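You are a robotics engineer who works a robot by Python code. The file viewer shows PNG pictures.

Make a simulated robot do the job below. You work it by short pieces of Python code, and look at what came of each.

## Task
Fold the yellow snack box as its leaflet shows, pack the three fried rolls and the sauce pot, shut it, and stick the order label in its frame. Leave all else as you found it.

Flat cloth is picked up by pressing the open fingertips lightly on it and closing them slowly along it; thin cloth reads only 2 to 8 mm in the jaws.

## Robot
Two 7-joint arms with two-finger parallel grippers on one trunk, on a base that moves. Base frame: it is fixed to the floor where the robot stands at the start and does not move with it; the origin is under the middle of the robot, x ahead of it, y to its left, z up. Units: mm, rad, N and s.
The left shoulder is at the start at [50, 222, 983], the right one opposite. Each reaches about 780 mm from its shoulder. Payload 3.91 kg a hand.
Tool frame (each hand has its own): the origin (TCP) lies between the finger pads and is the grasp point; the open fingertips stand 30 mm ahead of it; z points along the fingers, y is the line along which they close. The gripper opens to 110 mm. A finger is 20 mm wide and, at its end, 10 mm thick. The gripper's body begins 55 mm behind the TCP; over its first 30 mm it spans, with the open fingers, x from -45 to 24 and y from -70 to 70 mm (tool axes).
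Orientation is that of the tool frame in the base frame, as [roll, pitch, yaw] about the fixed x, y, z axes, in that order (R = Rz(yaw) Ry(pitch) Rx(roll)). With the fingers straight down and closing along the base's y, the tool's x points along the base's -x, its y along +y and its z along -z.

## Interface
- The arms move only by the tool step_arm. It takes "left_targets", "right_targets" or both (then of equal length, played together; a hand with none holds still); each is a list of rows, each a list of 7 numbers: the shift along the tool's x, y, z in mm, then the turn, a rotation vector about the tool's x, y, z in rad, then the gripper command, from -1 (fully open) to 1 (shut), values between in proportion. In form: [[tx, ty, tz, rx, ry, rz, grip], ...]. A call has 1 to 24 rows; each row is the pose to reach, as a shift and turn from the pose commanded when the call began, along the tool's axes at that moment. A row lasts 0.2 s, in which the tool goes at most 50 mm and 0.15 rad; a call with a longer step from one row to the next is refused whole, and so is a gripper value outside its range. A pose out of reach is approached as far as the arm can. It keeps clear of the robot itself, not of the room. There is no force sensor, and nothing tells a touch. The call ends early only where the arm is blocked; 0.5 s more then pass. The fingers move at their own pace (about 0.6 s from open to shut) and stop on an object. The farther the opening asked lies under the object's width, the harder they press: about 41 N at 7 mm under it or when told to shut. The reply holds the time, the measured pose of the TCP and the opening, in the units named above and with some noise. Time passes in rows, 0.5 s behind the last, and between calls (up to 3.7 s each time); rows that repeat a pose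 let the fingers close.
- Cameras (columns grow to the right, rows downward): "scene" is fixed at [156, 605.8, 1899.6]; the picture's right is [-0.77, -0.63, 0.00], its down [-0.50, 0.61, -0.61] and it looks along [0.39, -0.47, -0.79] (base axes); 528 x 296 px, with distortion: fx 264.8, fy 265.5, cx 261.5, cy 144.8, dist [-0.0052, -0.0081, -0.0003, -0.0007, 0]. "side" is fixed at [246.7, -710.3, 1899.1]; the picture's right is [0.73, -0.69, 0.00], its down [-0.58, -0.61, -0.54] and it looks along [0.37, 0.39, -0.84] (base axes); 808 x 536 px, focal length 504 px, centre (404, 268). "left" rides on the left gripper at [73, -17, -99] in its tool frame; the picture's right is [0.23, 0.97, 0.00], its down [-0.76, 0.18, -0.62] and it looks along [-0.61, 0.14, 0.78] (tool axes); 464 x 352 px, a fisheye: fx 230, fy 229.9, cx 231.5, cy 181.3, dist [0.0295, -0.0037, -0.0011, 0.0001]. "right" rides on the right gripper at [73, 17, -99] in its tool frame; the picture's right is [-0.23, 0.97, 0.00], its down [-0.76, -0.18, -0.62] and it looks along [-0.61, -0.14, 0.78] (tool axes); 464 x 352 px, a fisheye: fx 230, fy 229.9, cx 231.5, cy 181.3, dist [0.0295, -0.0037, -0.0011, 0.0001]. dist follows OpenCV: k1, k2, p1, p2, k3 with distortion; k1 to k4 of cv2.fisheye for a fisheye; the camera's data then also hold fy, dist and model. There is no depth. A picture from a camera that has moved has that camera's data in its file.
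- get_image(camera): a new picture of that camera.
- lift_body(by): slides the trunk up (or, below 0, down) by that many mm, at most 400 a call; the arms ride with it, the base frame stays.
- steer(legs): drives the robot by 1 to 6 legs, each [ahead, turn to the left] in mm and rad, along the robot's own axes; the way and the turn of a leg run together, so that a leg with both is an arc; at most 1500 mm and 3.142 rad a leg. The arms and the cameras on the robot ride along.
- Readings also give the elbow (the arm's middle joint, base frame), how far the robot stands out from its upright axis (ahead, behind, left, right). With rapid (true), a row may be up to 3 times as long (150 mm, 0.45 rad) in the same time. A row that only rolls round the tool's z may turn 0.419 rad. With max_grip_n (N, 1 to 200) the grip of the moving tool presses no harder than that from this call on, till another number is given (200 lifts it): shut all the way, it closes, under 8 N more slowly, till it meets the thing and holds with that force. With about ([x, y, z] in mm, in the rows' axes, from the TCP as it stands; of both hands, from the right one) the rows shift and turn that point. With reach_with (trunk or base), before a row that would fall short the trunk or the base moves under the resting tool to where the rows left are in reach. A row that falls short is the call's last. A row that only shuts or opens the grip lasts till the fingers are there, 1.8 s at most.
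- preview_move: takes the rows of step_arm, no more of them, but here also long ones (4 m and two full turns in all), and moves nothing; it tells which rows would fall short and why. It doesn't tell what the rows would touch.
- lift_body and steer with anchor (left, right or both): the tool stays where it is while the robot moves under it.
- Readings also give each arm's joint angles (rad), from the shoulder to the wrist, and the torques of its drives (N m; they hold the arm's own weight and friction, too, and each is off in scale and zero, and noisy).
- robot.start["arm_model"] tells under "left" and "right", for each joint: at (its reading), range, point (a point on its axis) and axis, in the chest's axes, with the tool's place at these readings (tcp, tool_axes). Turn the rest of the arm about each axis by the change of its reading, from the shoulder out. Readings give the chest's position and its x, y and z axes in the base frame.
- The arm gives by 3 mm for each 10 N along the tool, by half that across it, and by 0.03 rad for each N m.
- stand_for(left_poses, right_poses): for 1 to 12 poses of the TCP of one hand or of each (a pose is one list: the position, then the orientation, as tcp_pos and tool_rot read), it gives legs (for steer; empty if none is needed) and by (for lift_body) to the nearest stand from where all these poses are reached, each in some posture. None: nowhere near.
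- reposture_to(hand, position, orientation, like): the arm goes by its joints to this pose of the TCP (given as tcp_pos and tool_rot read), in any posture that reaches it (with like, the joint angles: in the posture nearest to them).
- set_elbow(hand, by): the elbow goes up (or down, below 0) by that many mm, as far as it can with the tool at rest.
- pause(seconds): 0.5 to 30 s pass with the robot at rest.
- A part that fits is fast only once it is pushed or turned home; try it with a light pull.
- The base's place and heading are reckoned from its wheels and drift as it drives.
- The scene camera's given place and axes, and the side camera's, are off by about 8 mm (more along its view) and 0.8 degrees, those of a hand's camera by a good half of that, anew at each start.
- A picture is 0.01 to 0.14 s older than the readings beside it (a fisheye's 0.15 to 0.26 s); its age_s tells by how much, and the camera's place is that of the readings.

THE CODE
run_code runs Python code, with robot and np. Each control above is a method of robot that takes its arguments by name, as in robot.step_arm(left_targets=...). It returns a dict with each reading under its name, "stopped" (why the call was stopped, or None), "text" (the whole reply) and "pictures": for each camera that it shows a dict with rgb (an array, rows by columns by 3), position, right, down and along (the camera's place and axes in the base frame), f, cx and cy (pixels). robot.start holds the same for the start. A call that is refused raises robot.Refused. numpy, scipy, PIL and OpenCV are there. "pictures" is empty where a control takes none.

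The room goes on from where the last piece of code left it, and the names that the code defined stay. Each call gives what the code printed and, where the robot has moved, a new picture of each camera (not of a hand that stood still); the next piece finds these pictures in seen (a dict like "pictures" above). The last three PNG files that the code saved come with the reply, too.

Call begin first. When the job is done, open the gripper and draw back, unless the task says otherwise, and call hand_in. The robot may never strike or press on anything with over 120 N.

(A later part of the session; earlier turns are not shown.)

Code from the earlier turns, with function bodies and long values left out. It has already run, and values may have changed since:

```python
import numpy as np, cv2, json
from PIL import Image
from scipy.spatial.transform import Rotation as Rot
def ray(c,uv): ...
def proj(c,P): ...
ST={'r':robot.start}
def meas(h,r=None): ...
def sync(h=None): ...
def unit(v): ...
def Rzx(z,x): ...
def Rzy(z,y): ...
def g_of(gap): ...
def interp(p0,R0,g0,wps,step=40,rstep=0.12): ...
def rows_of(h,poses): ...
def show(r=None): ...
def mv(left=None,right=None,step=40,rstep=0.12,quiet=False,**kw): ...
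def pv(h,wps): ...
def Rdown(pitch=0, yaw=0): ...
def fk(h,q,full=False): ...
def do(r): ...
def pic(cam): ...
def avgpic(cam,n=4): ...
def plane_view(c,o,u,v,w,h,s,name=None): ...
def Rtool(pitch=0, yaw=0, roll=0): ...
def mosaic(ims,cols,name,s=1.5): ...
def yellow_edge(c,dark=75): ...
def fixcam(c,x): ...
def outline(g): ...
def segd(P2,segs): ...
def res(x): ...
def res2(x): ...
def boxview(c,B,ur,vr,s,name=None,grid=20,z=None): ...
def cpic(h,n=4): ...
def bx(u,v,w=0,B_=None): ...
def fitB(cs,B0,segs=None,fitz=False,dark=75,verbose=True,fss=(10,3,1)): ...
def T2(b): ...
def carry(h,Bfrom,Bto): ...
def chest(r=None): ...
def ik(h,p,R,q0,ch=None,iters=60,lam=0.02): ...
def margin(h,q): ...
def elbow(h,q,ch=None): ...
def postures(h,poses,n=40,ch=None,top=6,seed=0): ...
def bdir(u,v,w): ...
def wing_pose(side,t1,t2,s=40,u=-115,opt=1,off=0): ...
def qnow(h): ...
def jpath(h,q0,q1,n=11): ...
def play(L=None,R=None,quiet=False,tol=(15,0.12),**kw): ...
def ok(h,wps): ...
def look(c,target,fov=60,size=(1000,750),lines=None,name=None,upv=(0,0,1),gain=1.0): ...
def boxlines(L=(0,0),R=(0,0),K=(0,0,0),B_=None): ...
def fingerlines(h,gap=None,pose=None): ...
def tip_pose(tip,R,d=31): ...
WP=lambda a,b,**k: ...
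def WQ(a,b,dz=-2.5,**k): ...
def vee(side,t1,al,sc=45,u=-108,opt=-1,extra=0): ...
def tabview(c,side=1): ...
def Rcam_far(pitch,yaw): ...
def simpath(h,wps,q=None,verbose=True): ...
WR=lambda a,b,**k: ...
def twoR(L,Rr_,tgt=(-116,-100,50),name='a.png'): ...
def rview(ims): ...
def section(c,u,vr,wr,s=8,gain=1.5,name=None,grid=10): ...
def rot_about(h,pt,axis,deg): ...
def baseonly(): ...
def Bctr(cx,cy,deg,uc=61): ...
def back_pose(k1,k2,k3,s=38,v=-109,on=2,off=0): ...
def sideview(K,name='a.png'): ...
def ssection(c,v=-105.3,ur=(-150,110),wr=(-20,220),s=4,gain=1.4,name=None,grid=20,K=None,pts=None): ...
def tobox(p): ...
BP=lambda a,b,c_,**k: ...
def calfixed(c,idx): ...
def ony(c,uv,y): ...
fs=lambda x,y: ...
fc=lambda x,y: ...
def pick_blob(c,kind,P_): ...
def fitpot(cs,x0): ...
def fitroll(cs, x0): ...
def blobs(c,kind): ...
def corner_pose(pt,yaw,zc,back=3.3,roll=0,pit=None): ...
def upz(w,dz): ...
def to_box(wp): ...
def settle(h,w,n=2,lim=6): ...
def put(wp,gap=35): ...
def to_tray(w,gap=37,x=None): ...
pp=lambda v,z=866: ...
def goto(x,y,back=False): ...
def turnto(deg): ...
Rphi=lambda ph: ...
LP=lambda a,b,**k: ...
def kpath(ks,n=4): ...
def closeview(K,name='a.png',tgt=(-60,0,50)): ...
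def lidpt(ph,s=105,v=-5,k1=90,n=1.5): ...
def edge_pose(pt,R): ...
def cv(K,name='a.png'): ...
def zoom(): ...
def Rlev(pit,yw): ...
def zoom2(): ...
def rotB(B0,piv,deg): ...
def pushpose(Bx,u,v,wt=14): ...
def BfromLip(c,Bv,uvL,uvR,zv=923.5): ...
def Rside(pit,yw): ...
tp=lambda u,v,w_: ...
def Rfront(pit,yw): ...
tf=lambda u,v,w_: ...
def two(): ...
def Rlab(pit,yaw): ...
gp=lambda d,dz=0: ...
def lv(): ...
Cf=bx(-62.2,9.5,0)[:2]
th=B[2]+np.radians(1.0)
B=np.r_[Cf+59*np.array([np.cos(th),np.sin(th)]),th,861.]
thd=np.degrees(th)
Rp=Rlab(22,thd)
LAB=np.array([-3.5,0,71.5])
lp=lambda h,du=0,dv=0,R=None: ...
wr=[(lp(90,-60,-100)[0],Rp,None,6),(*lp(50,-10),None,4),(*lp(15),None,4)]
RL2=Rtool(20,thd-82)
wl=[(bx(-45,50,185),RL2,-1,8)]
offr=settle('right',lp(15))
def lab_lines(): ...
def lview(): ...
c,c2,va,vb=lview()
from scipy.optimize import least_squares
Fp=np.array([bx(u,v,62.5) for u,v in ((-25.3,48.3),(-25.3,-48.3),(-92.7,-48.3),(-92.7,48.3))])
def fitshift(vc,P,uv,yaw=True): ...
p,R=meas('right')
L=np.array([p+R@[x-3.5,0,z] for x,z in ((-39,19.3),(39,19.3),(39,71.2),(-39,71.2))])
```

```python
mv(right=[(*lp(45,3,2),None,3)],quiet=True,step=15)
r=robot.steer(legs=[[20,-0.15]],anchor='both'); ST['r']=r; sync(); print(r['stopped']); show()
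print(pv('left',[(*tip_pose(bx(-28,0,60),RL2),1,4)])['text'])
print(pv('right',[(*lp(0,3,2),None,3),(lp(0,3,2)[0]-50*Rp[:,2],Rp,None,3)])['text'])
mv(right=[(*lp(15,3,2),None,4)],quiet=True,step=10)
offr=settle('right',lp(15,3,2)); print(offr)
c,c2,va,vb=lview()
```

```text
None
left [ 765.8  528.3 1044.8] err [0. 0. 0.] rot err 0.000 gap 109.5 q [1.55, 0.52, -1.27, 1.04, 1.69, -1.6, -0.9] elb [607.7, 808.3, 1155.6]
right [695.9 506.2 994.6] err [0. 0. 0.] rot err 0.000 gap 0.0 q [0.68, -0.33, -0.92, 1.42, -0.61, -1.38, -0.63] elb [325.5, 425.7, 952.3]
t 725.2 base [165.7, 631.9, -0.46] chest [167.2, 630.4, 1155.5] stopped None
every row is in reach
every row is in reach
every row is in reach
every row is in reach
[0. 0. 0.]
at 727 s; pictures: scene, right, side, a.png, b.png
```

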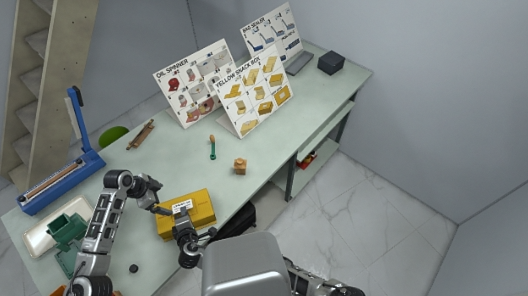

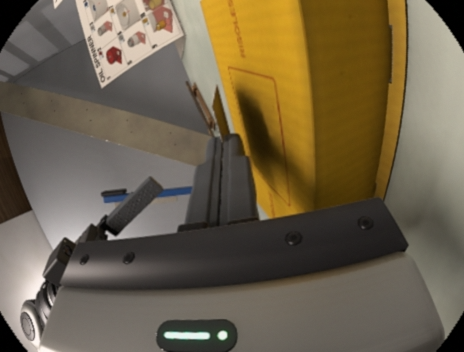

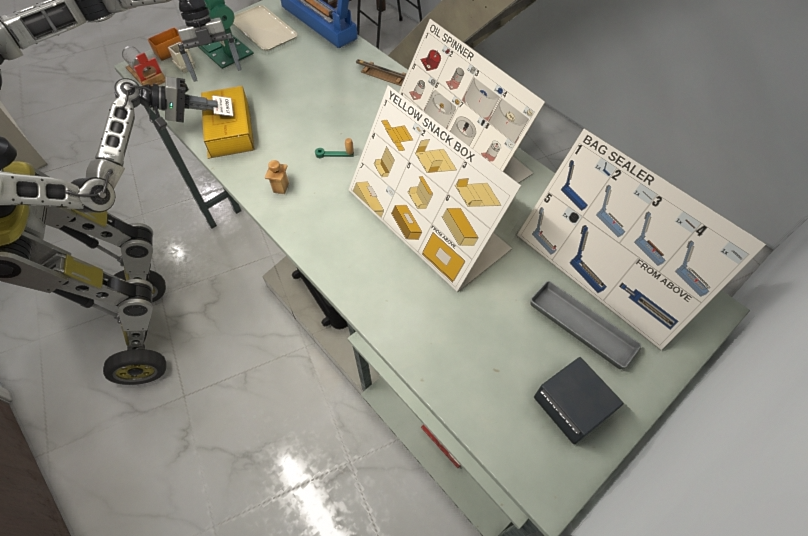

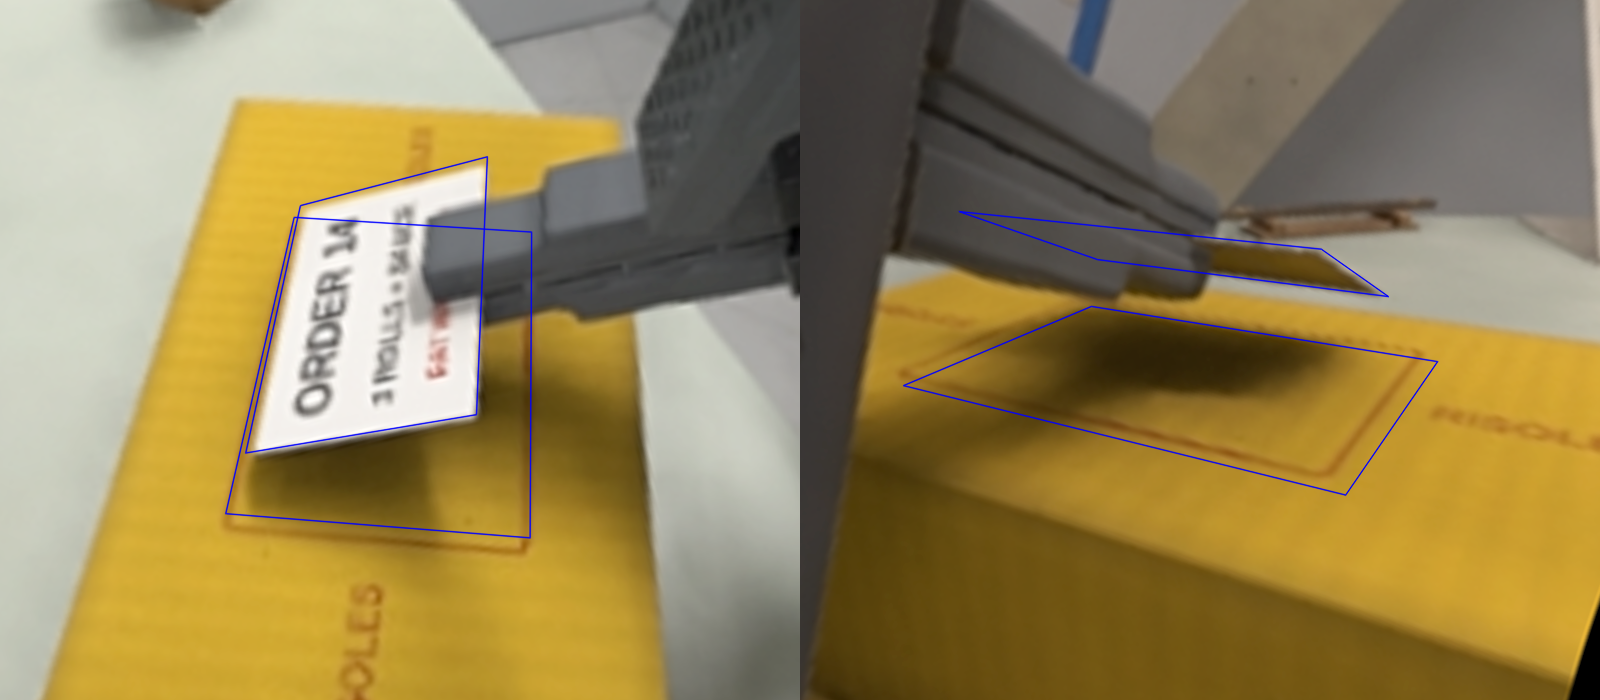

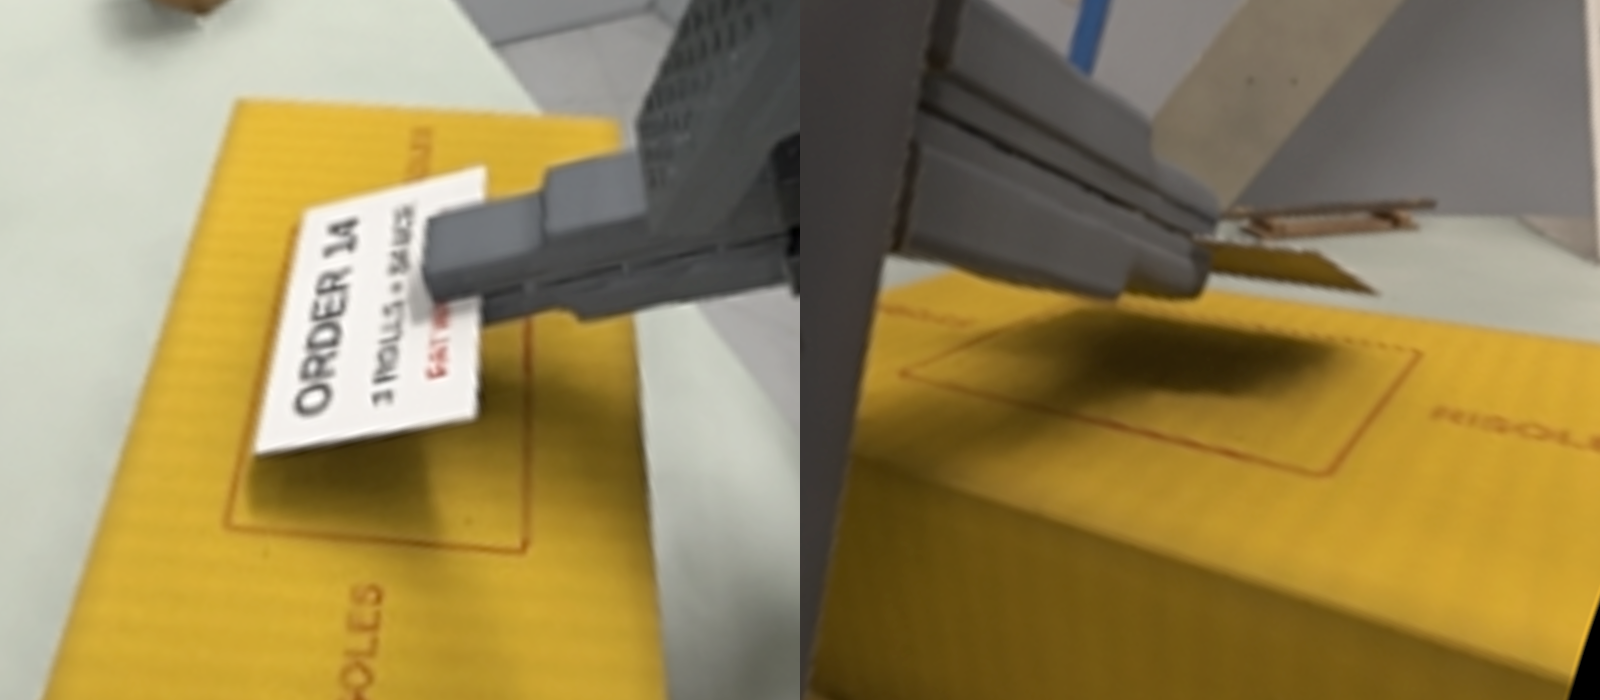

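```python
print('frame in right',fitshift(vb,Fp[1:],[(1423-800,353),(1327-800,477),(898-800,374)]))
print('frame in left',fitshift(va,Fp[[0,3]],[(227,526),(524,552)]))
p,R=meas('right'); L=np.array([p+R@[x-3.5,0,z] for x,z in ((-39,19.3),(39,19.3),(39,71.2),(-39,71.2))])
print('label in left',fitshift(va,L,[(474,418),(486,165),(305,211),(254,454)]))
print([tobox(x) for x in L])
mv(right=[(*lp(6,3,3),None,4)],quiet=True,step=5)
c,c2,va,vb=lview()
```

```text
frame in right (array([ 1.45,  3.44,  1.25, -0.08]), np.float64(0.8437404698614159))
frame in left (array([ 0.45,  1.08, -4.76, -0.45]), np.float64(5.5706550483591855e-11))
label in left (array([-0.39, -1.85, -4.  , -0.11]), np.float64(1.8239520802792129))
[array([-78.5 ,  41.1 ,  97.66]), array([-78.11, -36.9 ,  97.51]), array([-30.09, -36.62,  77.81]), array([-30.48,  41.38,  77.97])]
at 728 s; pictures: scene, right, side, a.png, b.png
```

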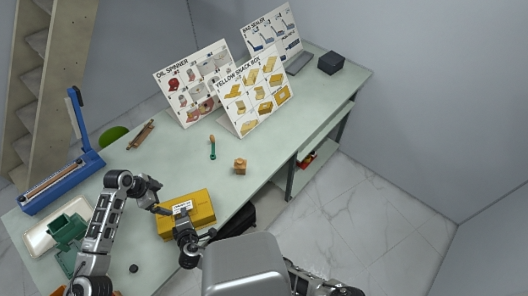

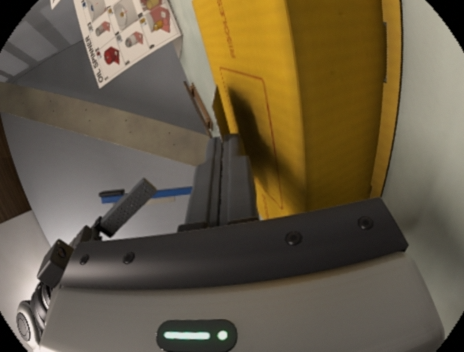

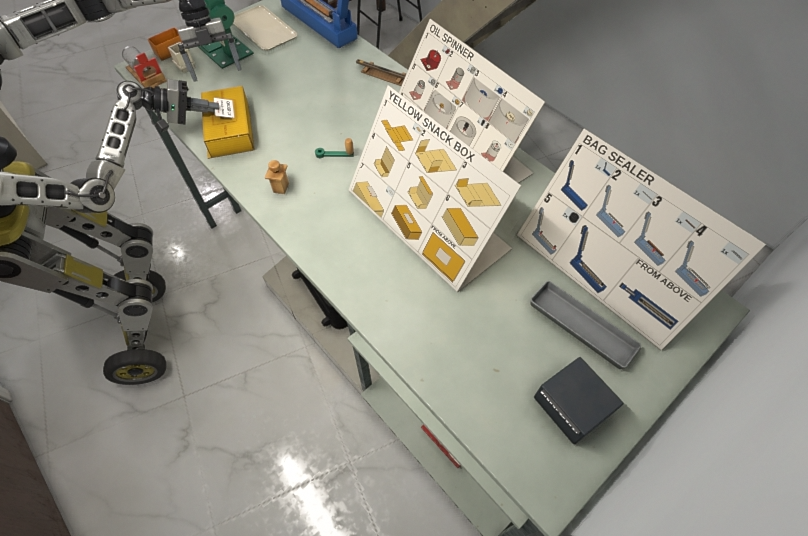

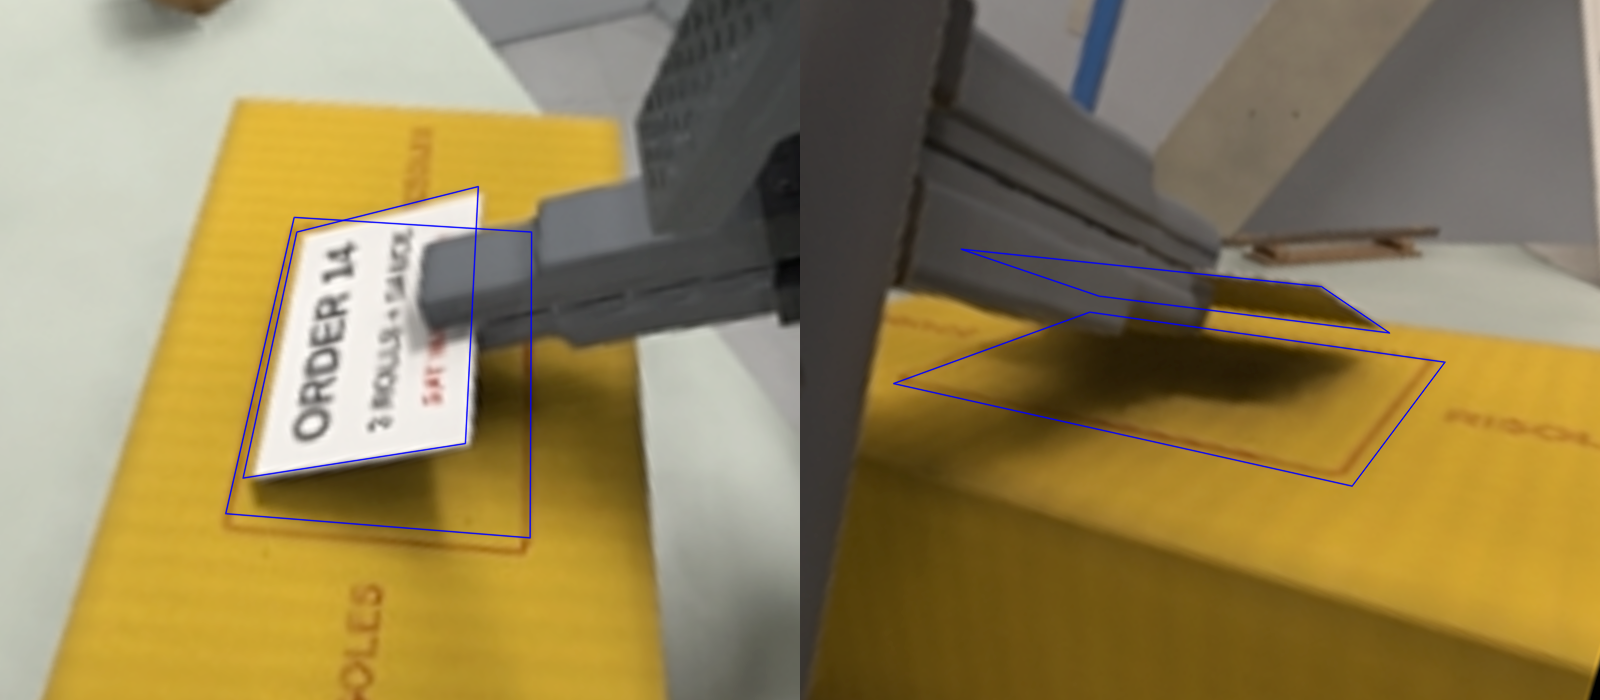

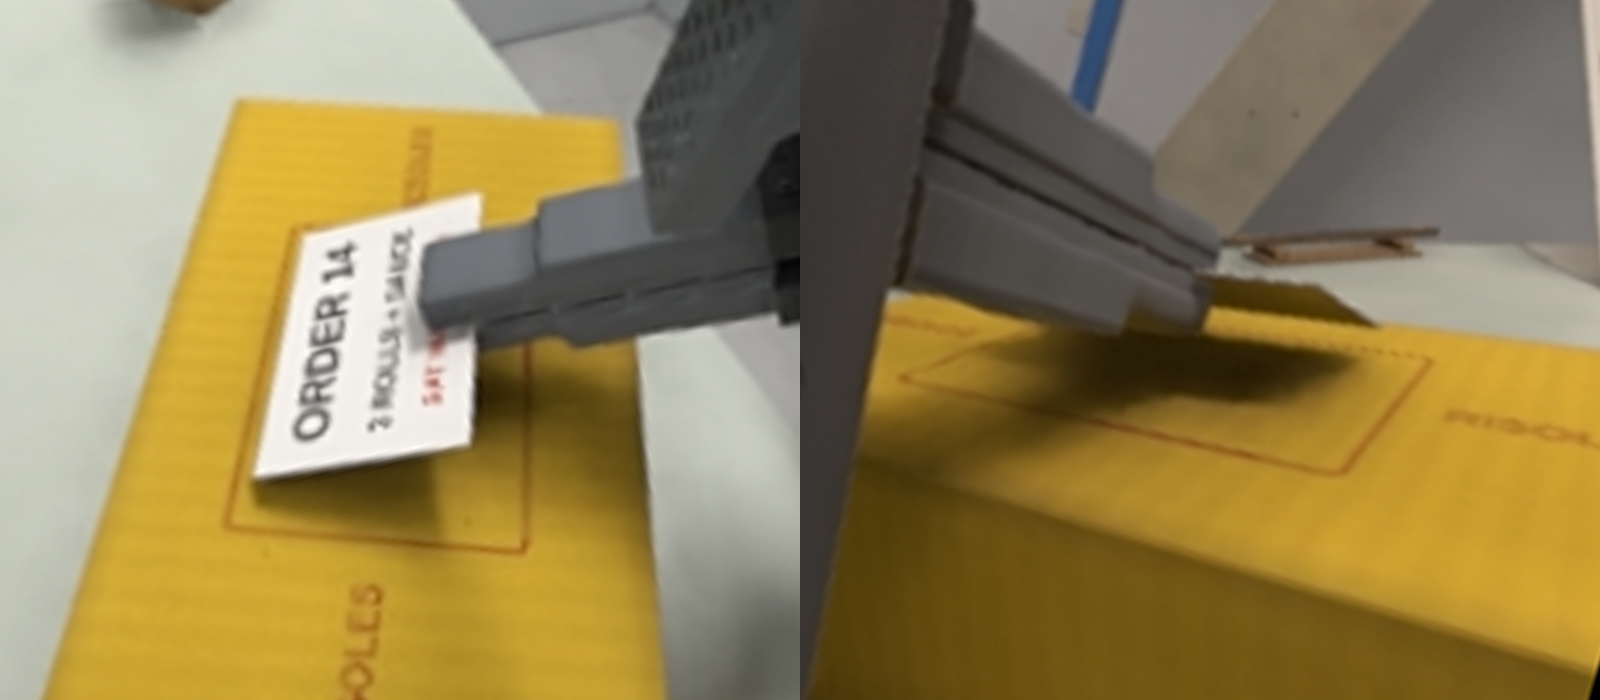

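```python
mv(right=[(*lp(-0.5,3,3.5),None,4)],step=5)
c,c2,va,vb=lview()
```

```text
left [ 765.7  528.1 1045. ] err [-0.1 -0.2  0.2] rot err 0.000 gap 109.5 q [1.55, 0.52, -1.27, 1.04, 1.69, -1.6, -0.91] elb [607.7, 808.3, 1155.6]
right [698.6 503.1 951.1] err [ 0.76 -0.81  1.32] rot err 0.004 gap 0.0 q [0.66, -0.28, -1.0, 1.36, -0.6, -1.32, -0.5] elb [317.7, 418.4, 942.5]
t 729.0 base [165.7, 631.9, -0.46] chest [165.6, 630.1, 1157.7] stopped None
at 729 s; pictures: scene, right, side, a.png, b.png
```

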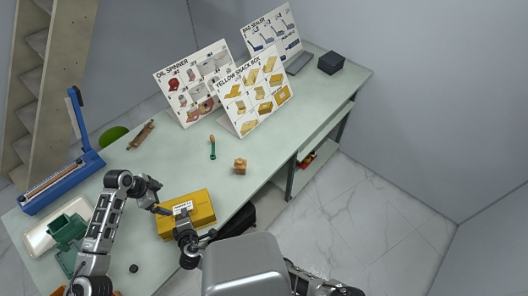

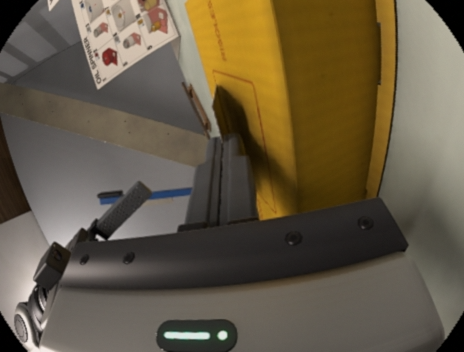

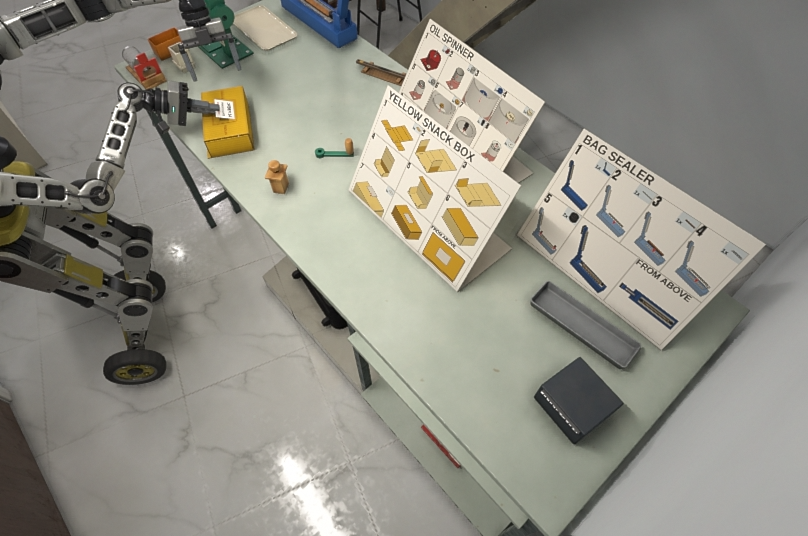

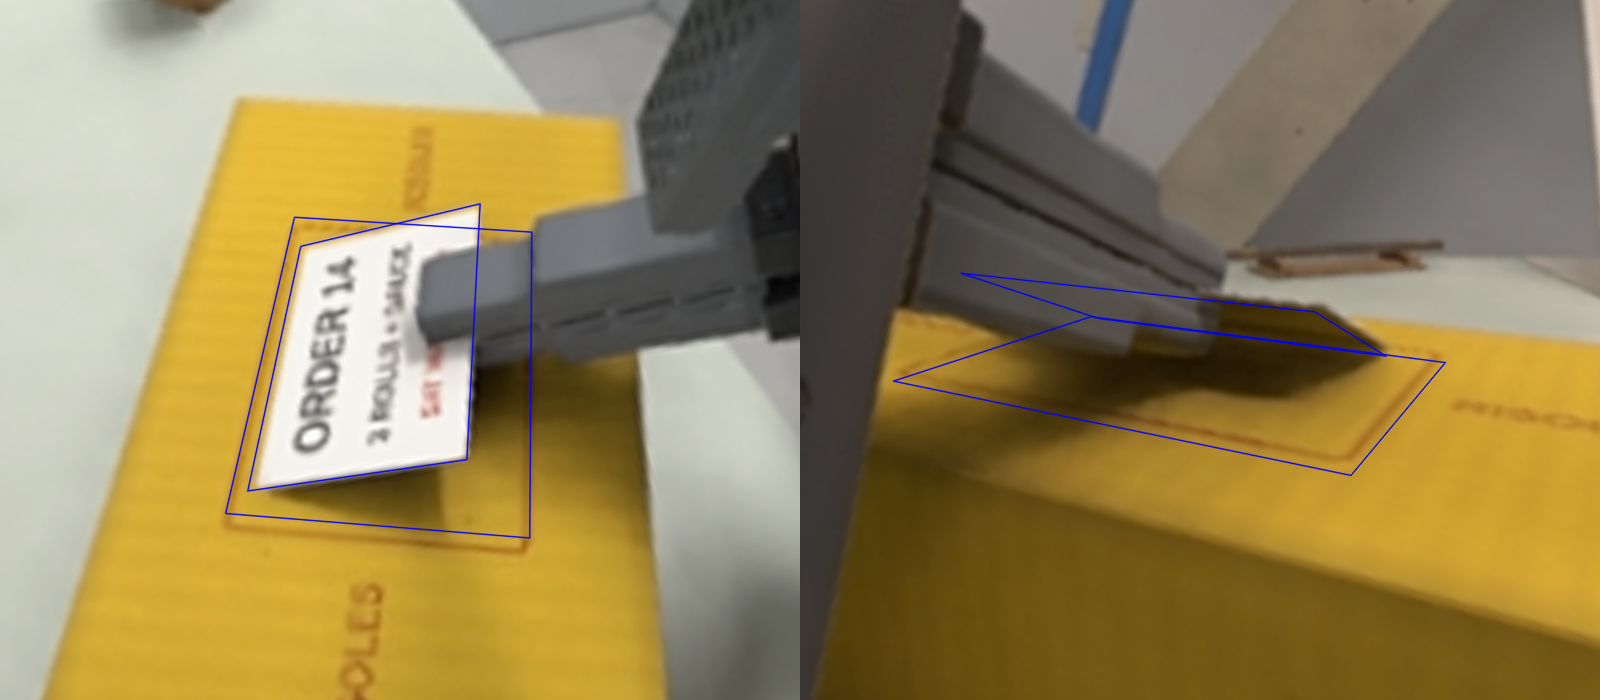

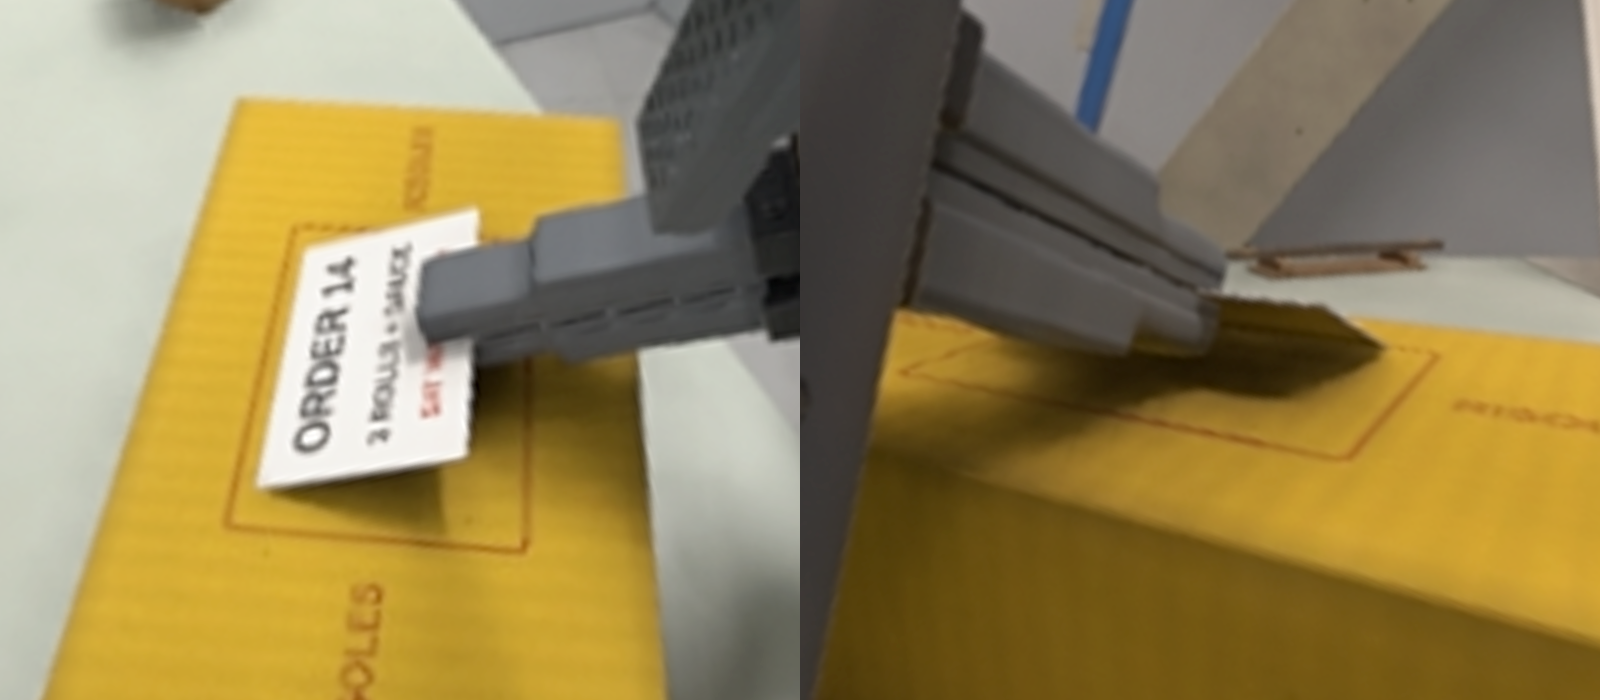

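```python
ep=lambda u,v,w_: edge_pose(bx(u,v,w_),RL2)
wl=[(*ep(-22,20,135),1,4),(*ep(-29,4,78),1,5)]
ok('left',wl); mv(left=wl,step=15,max_grip_n=20)
offl=settle('left',ep(-29,4,75)); print(offl)
c,c2,va,vb=lview()
```

```text
left [758.7 481.2 977.5] err [-1.51  2.63  5.95] rot err 0.013 gap 60.0 q [1.44, 0.39, -1.28, 0.92, 1.62, -1.48, -0.93] elb [602.9, 763.8, 1129.1]
right [698.7 502.5 948.6] err [ 0.86 -1.41 -1.18] rot err 0.008 gap 0.0 q [0.66, -0.27, -1.01, 1.35, -0.61, -1.31, -0.49] elb [317.9, 415.7, 941.0]
t 731.3 base [165.7, 632.0, -0.46] chest [165.0, 632.2, 1156.9] stopped None
[ 0.12 -2.47 -1.8 ]
at 734 s; pictures: scene, left, side, a.png, b.png
```

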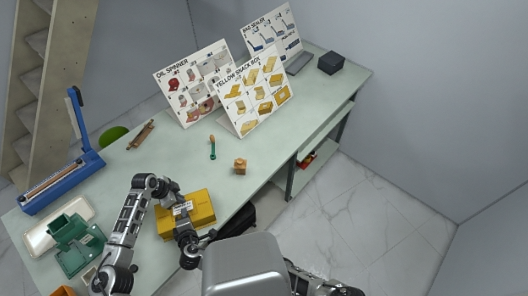

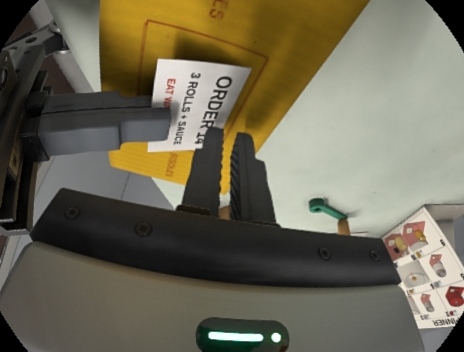

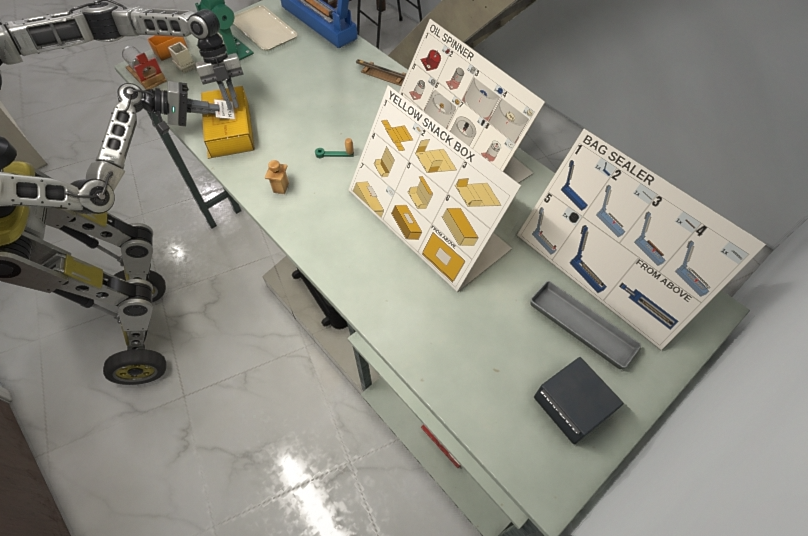

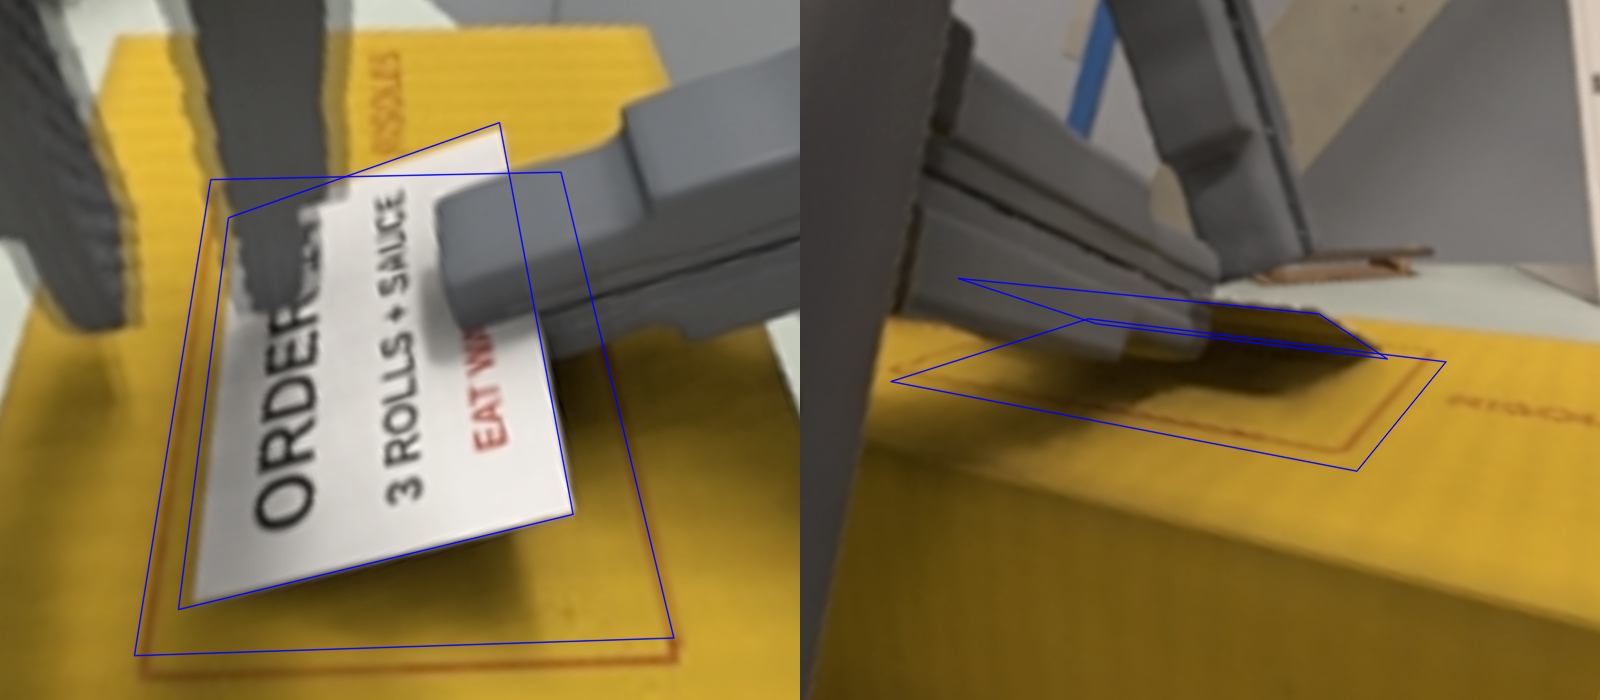

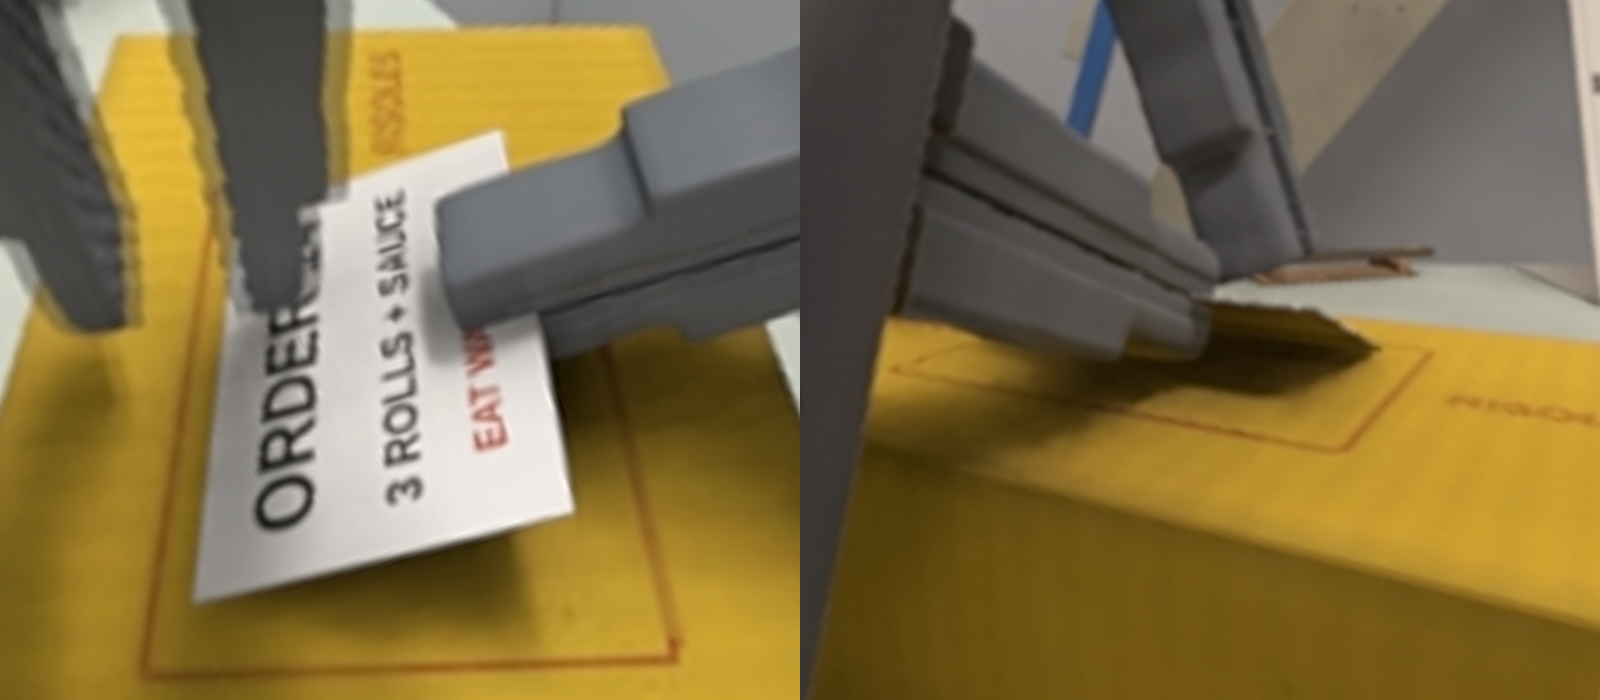

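```python
mv(left=[(*ep(-29,4,76),1,6)],step=15)
offl=settle('left',ep(-29,4,74)); print(offl); show()
c,c2,va,vb=lview()
```

```text
left [759.8 479.  969.7] err [-0.41  0.43  0.15] rot err 0.006 gap 0.0 q [1.43, 0.39, -1.29, 0.93, 1.6, -1.46, -0.92] elb [604.2, 767.4, 1124.7]
right [697.7 503.7 950.5] err [-0.14 -0.21  0.72] rot err 0.007 gap 0.0 q [0.66, -0.27, -1.01, 1.36, -0.61, -1.32, -0.49] elb [321.3, 415.4, 941.0]
t 734.9 base [165.7, 631.9, -0.46] chest [165.9, 630.8, 1157.8] stopped None
[ 0.61 -1.83 -0.15]
left [761.  478.5 967.1] err [ 0.18  1.77 -0.3 ] rot err 0.002 gap 0.0 q [1.43, 0.38, -1.28, 0.92, 1.6, -1.46, -0.93] elb [602.8, 764.3, 1122.2]
right [697.7 503.7 950.5] err [-0.14 -0.21  0.72] rot err 0.007 gap 0.0 q [0.66, -0.27, -1.01, 1.36, -0.61, -1.32, -0.49] elb [321.3, 415.4, 941.0]
t 736.4 base [165.7, 631.9, -0.46] chest [165.9, 630.8, 1157.9] stopped None
at 736 s; pictures: scene, side, a.png, b.png
```

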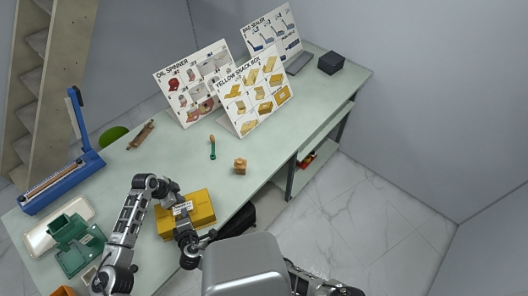

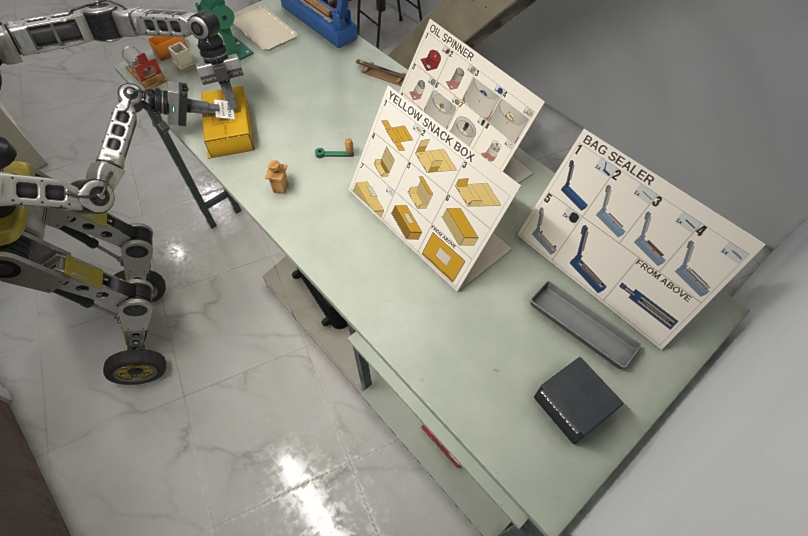

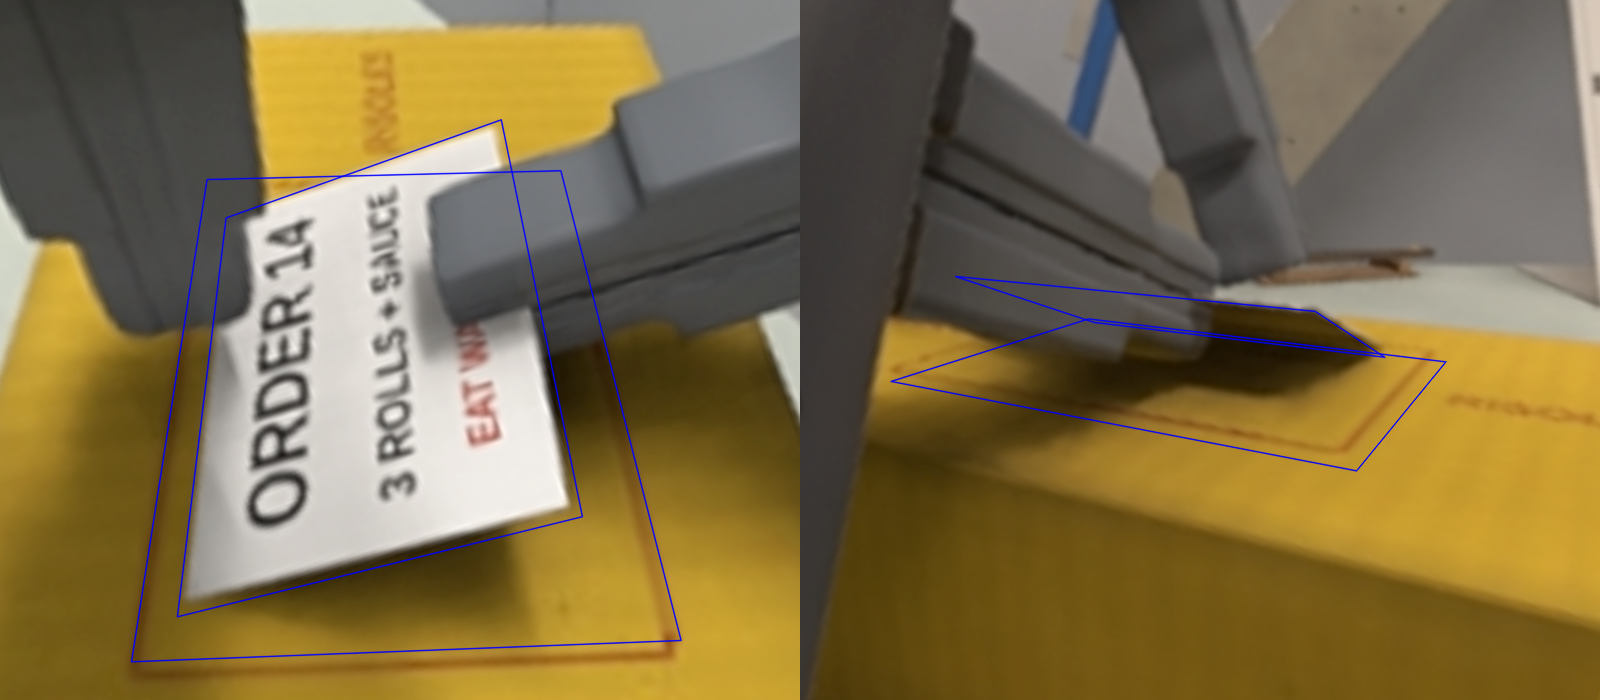

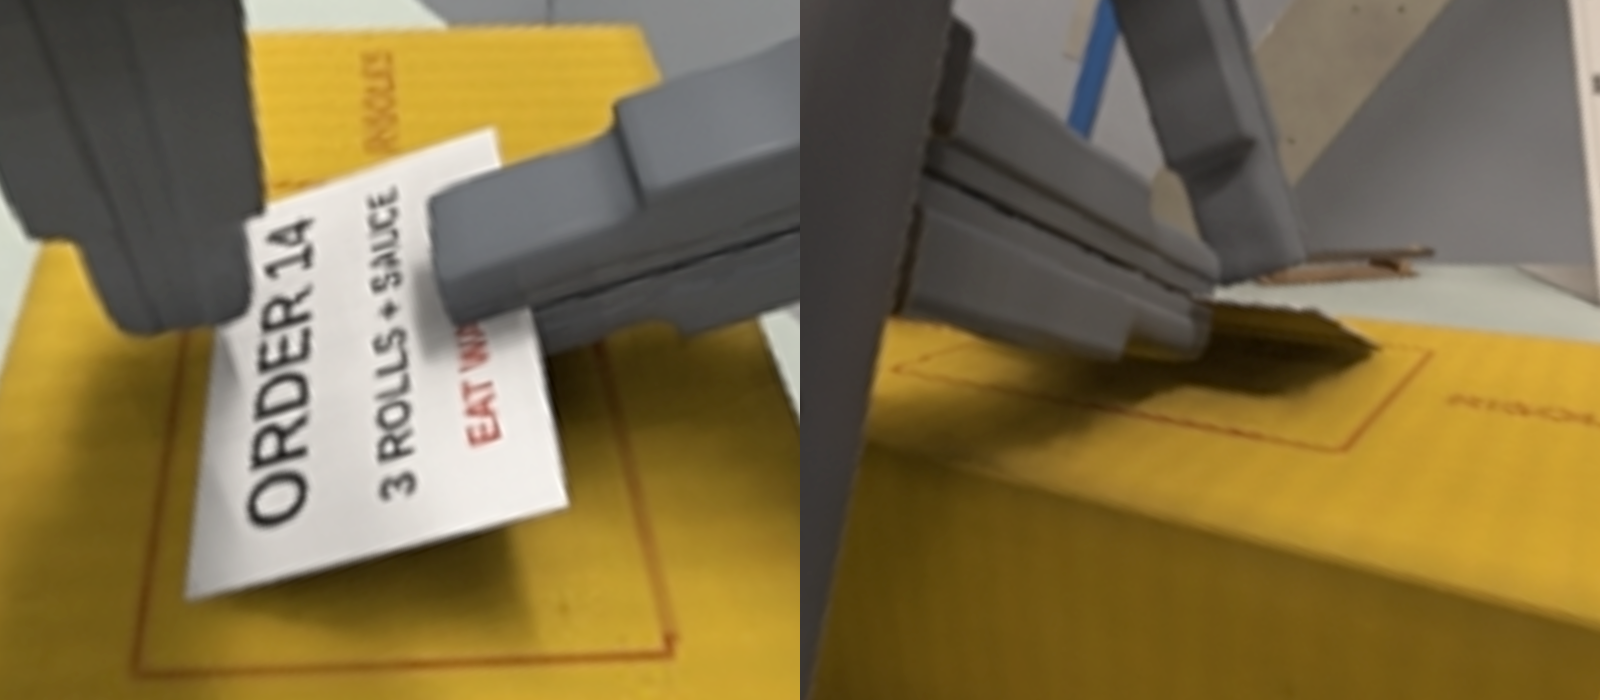

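```python
e2=lambda u,v,w_: (ep(u,v,w_)[0]+offl,RL2)
mv(left=[(*e2(-33,4,72),None,2),(*e2(-33,4,64.5),None,4)],step=4)
c,c2,va,vb=lview()
```

```text
left [756.1 479.7 961.7] err [-1.14  1.18  3.8 ] rot err 0.005 gap 0.0 q [1.41, 0.39, -1.28, 0.95, 1.6, -1.44, -0.92] elb [598.0, 773.4, 1115.4]
right [697.7 503.7 950.5] err [-0.14 -0.21  0.72] rot err 0.007 gap 0.0 q [0.66, -0.27, -1.01, 1.35, -0.61, -1.32, -0.49] elb [321.3, 415.4, 941.0]
t 737.7 base [165.7, 631.9, -0.46] chest [165.7, 630.9, 1157.9] stopped None
at 738 s; pictures: scene, left, side, a.png, b.png
```

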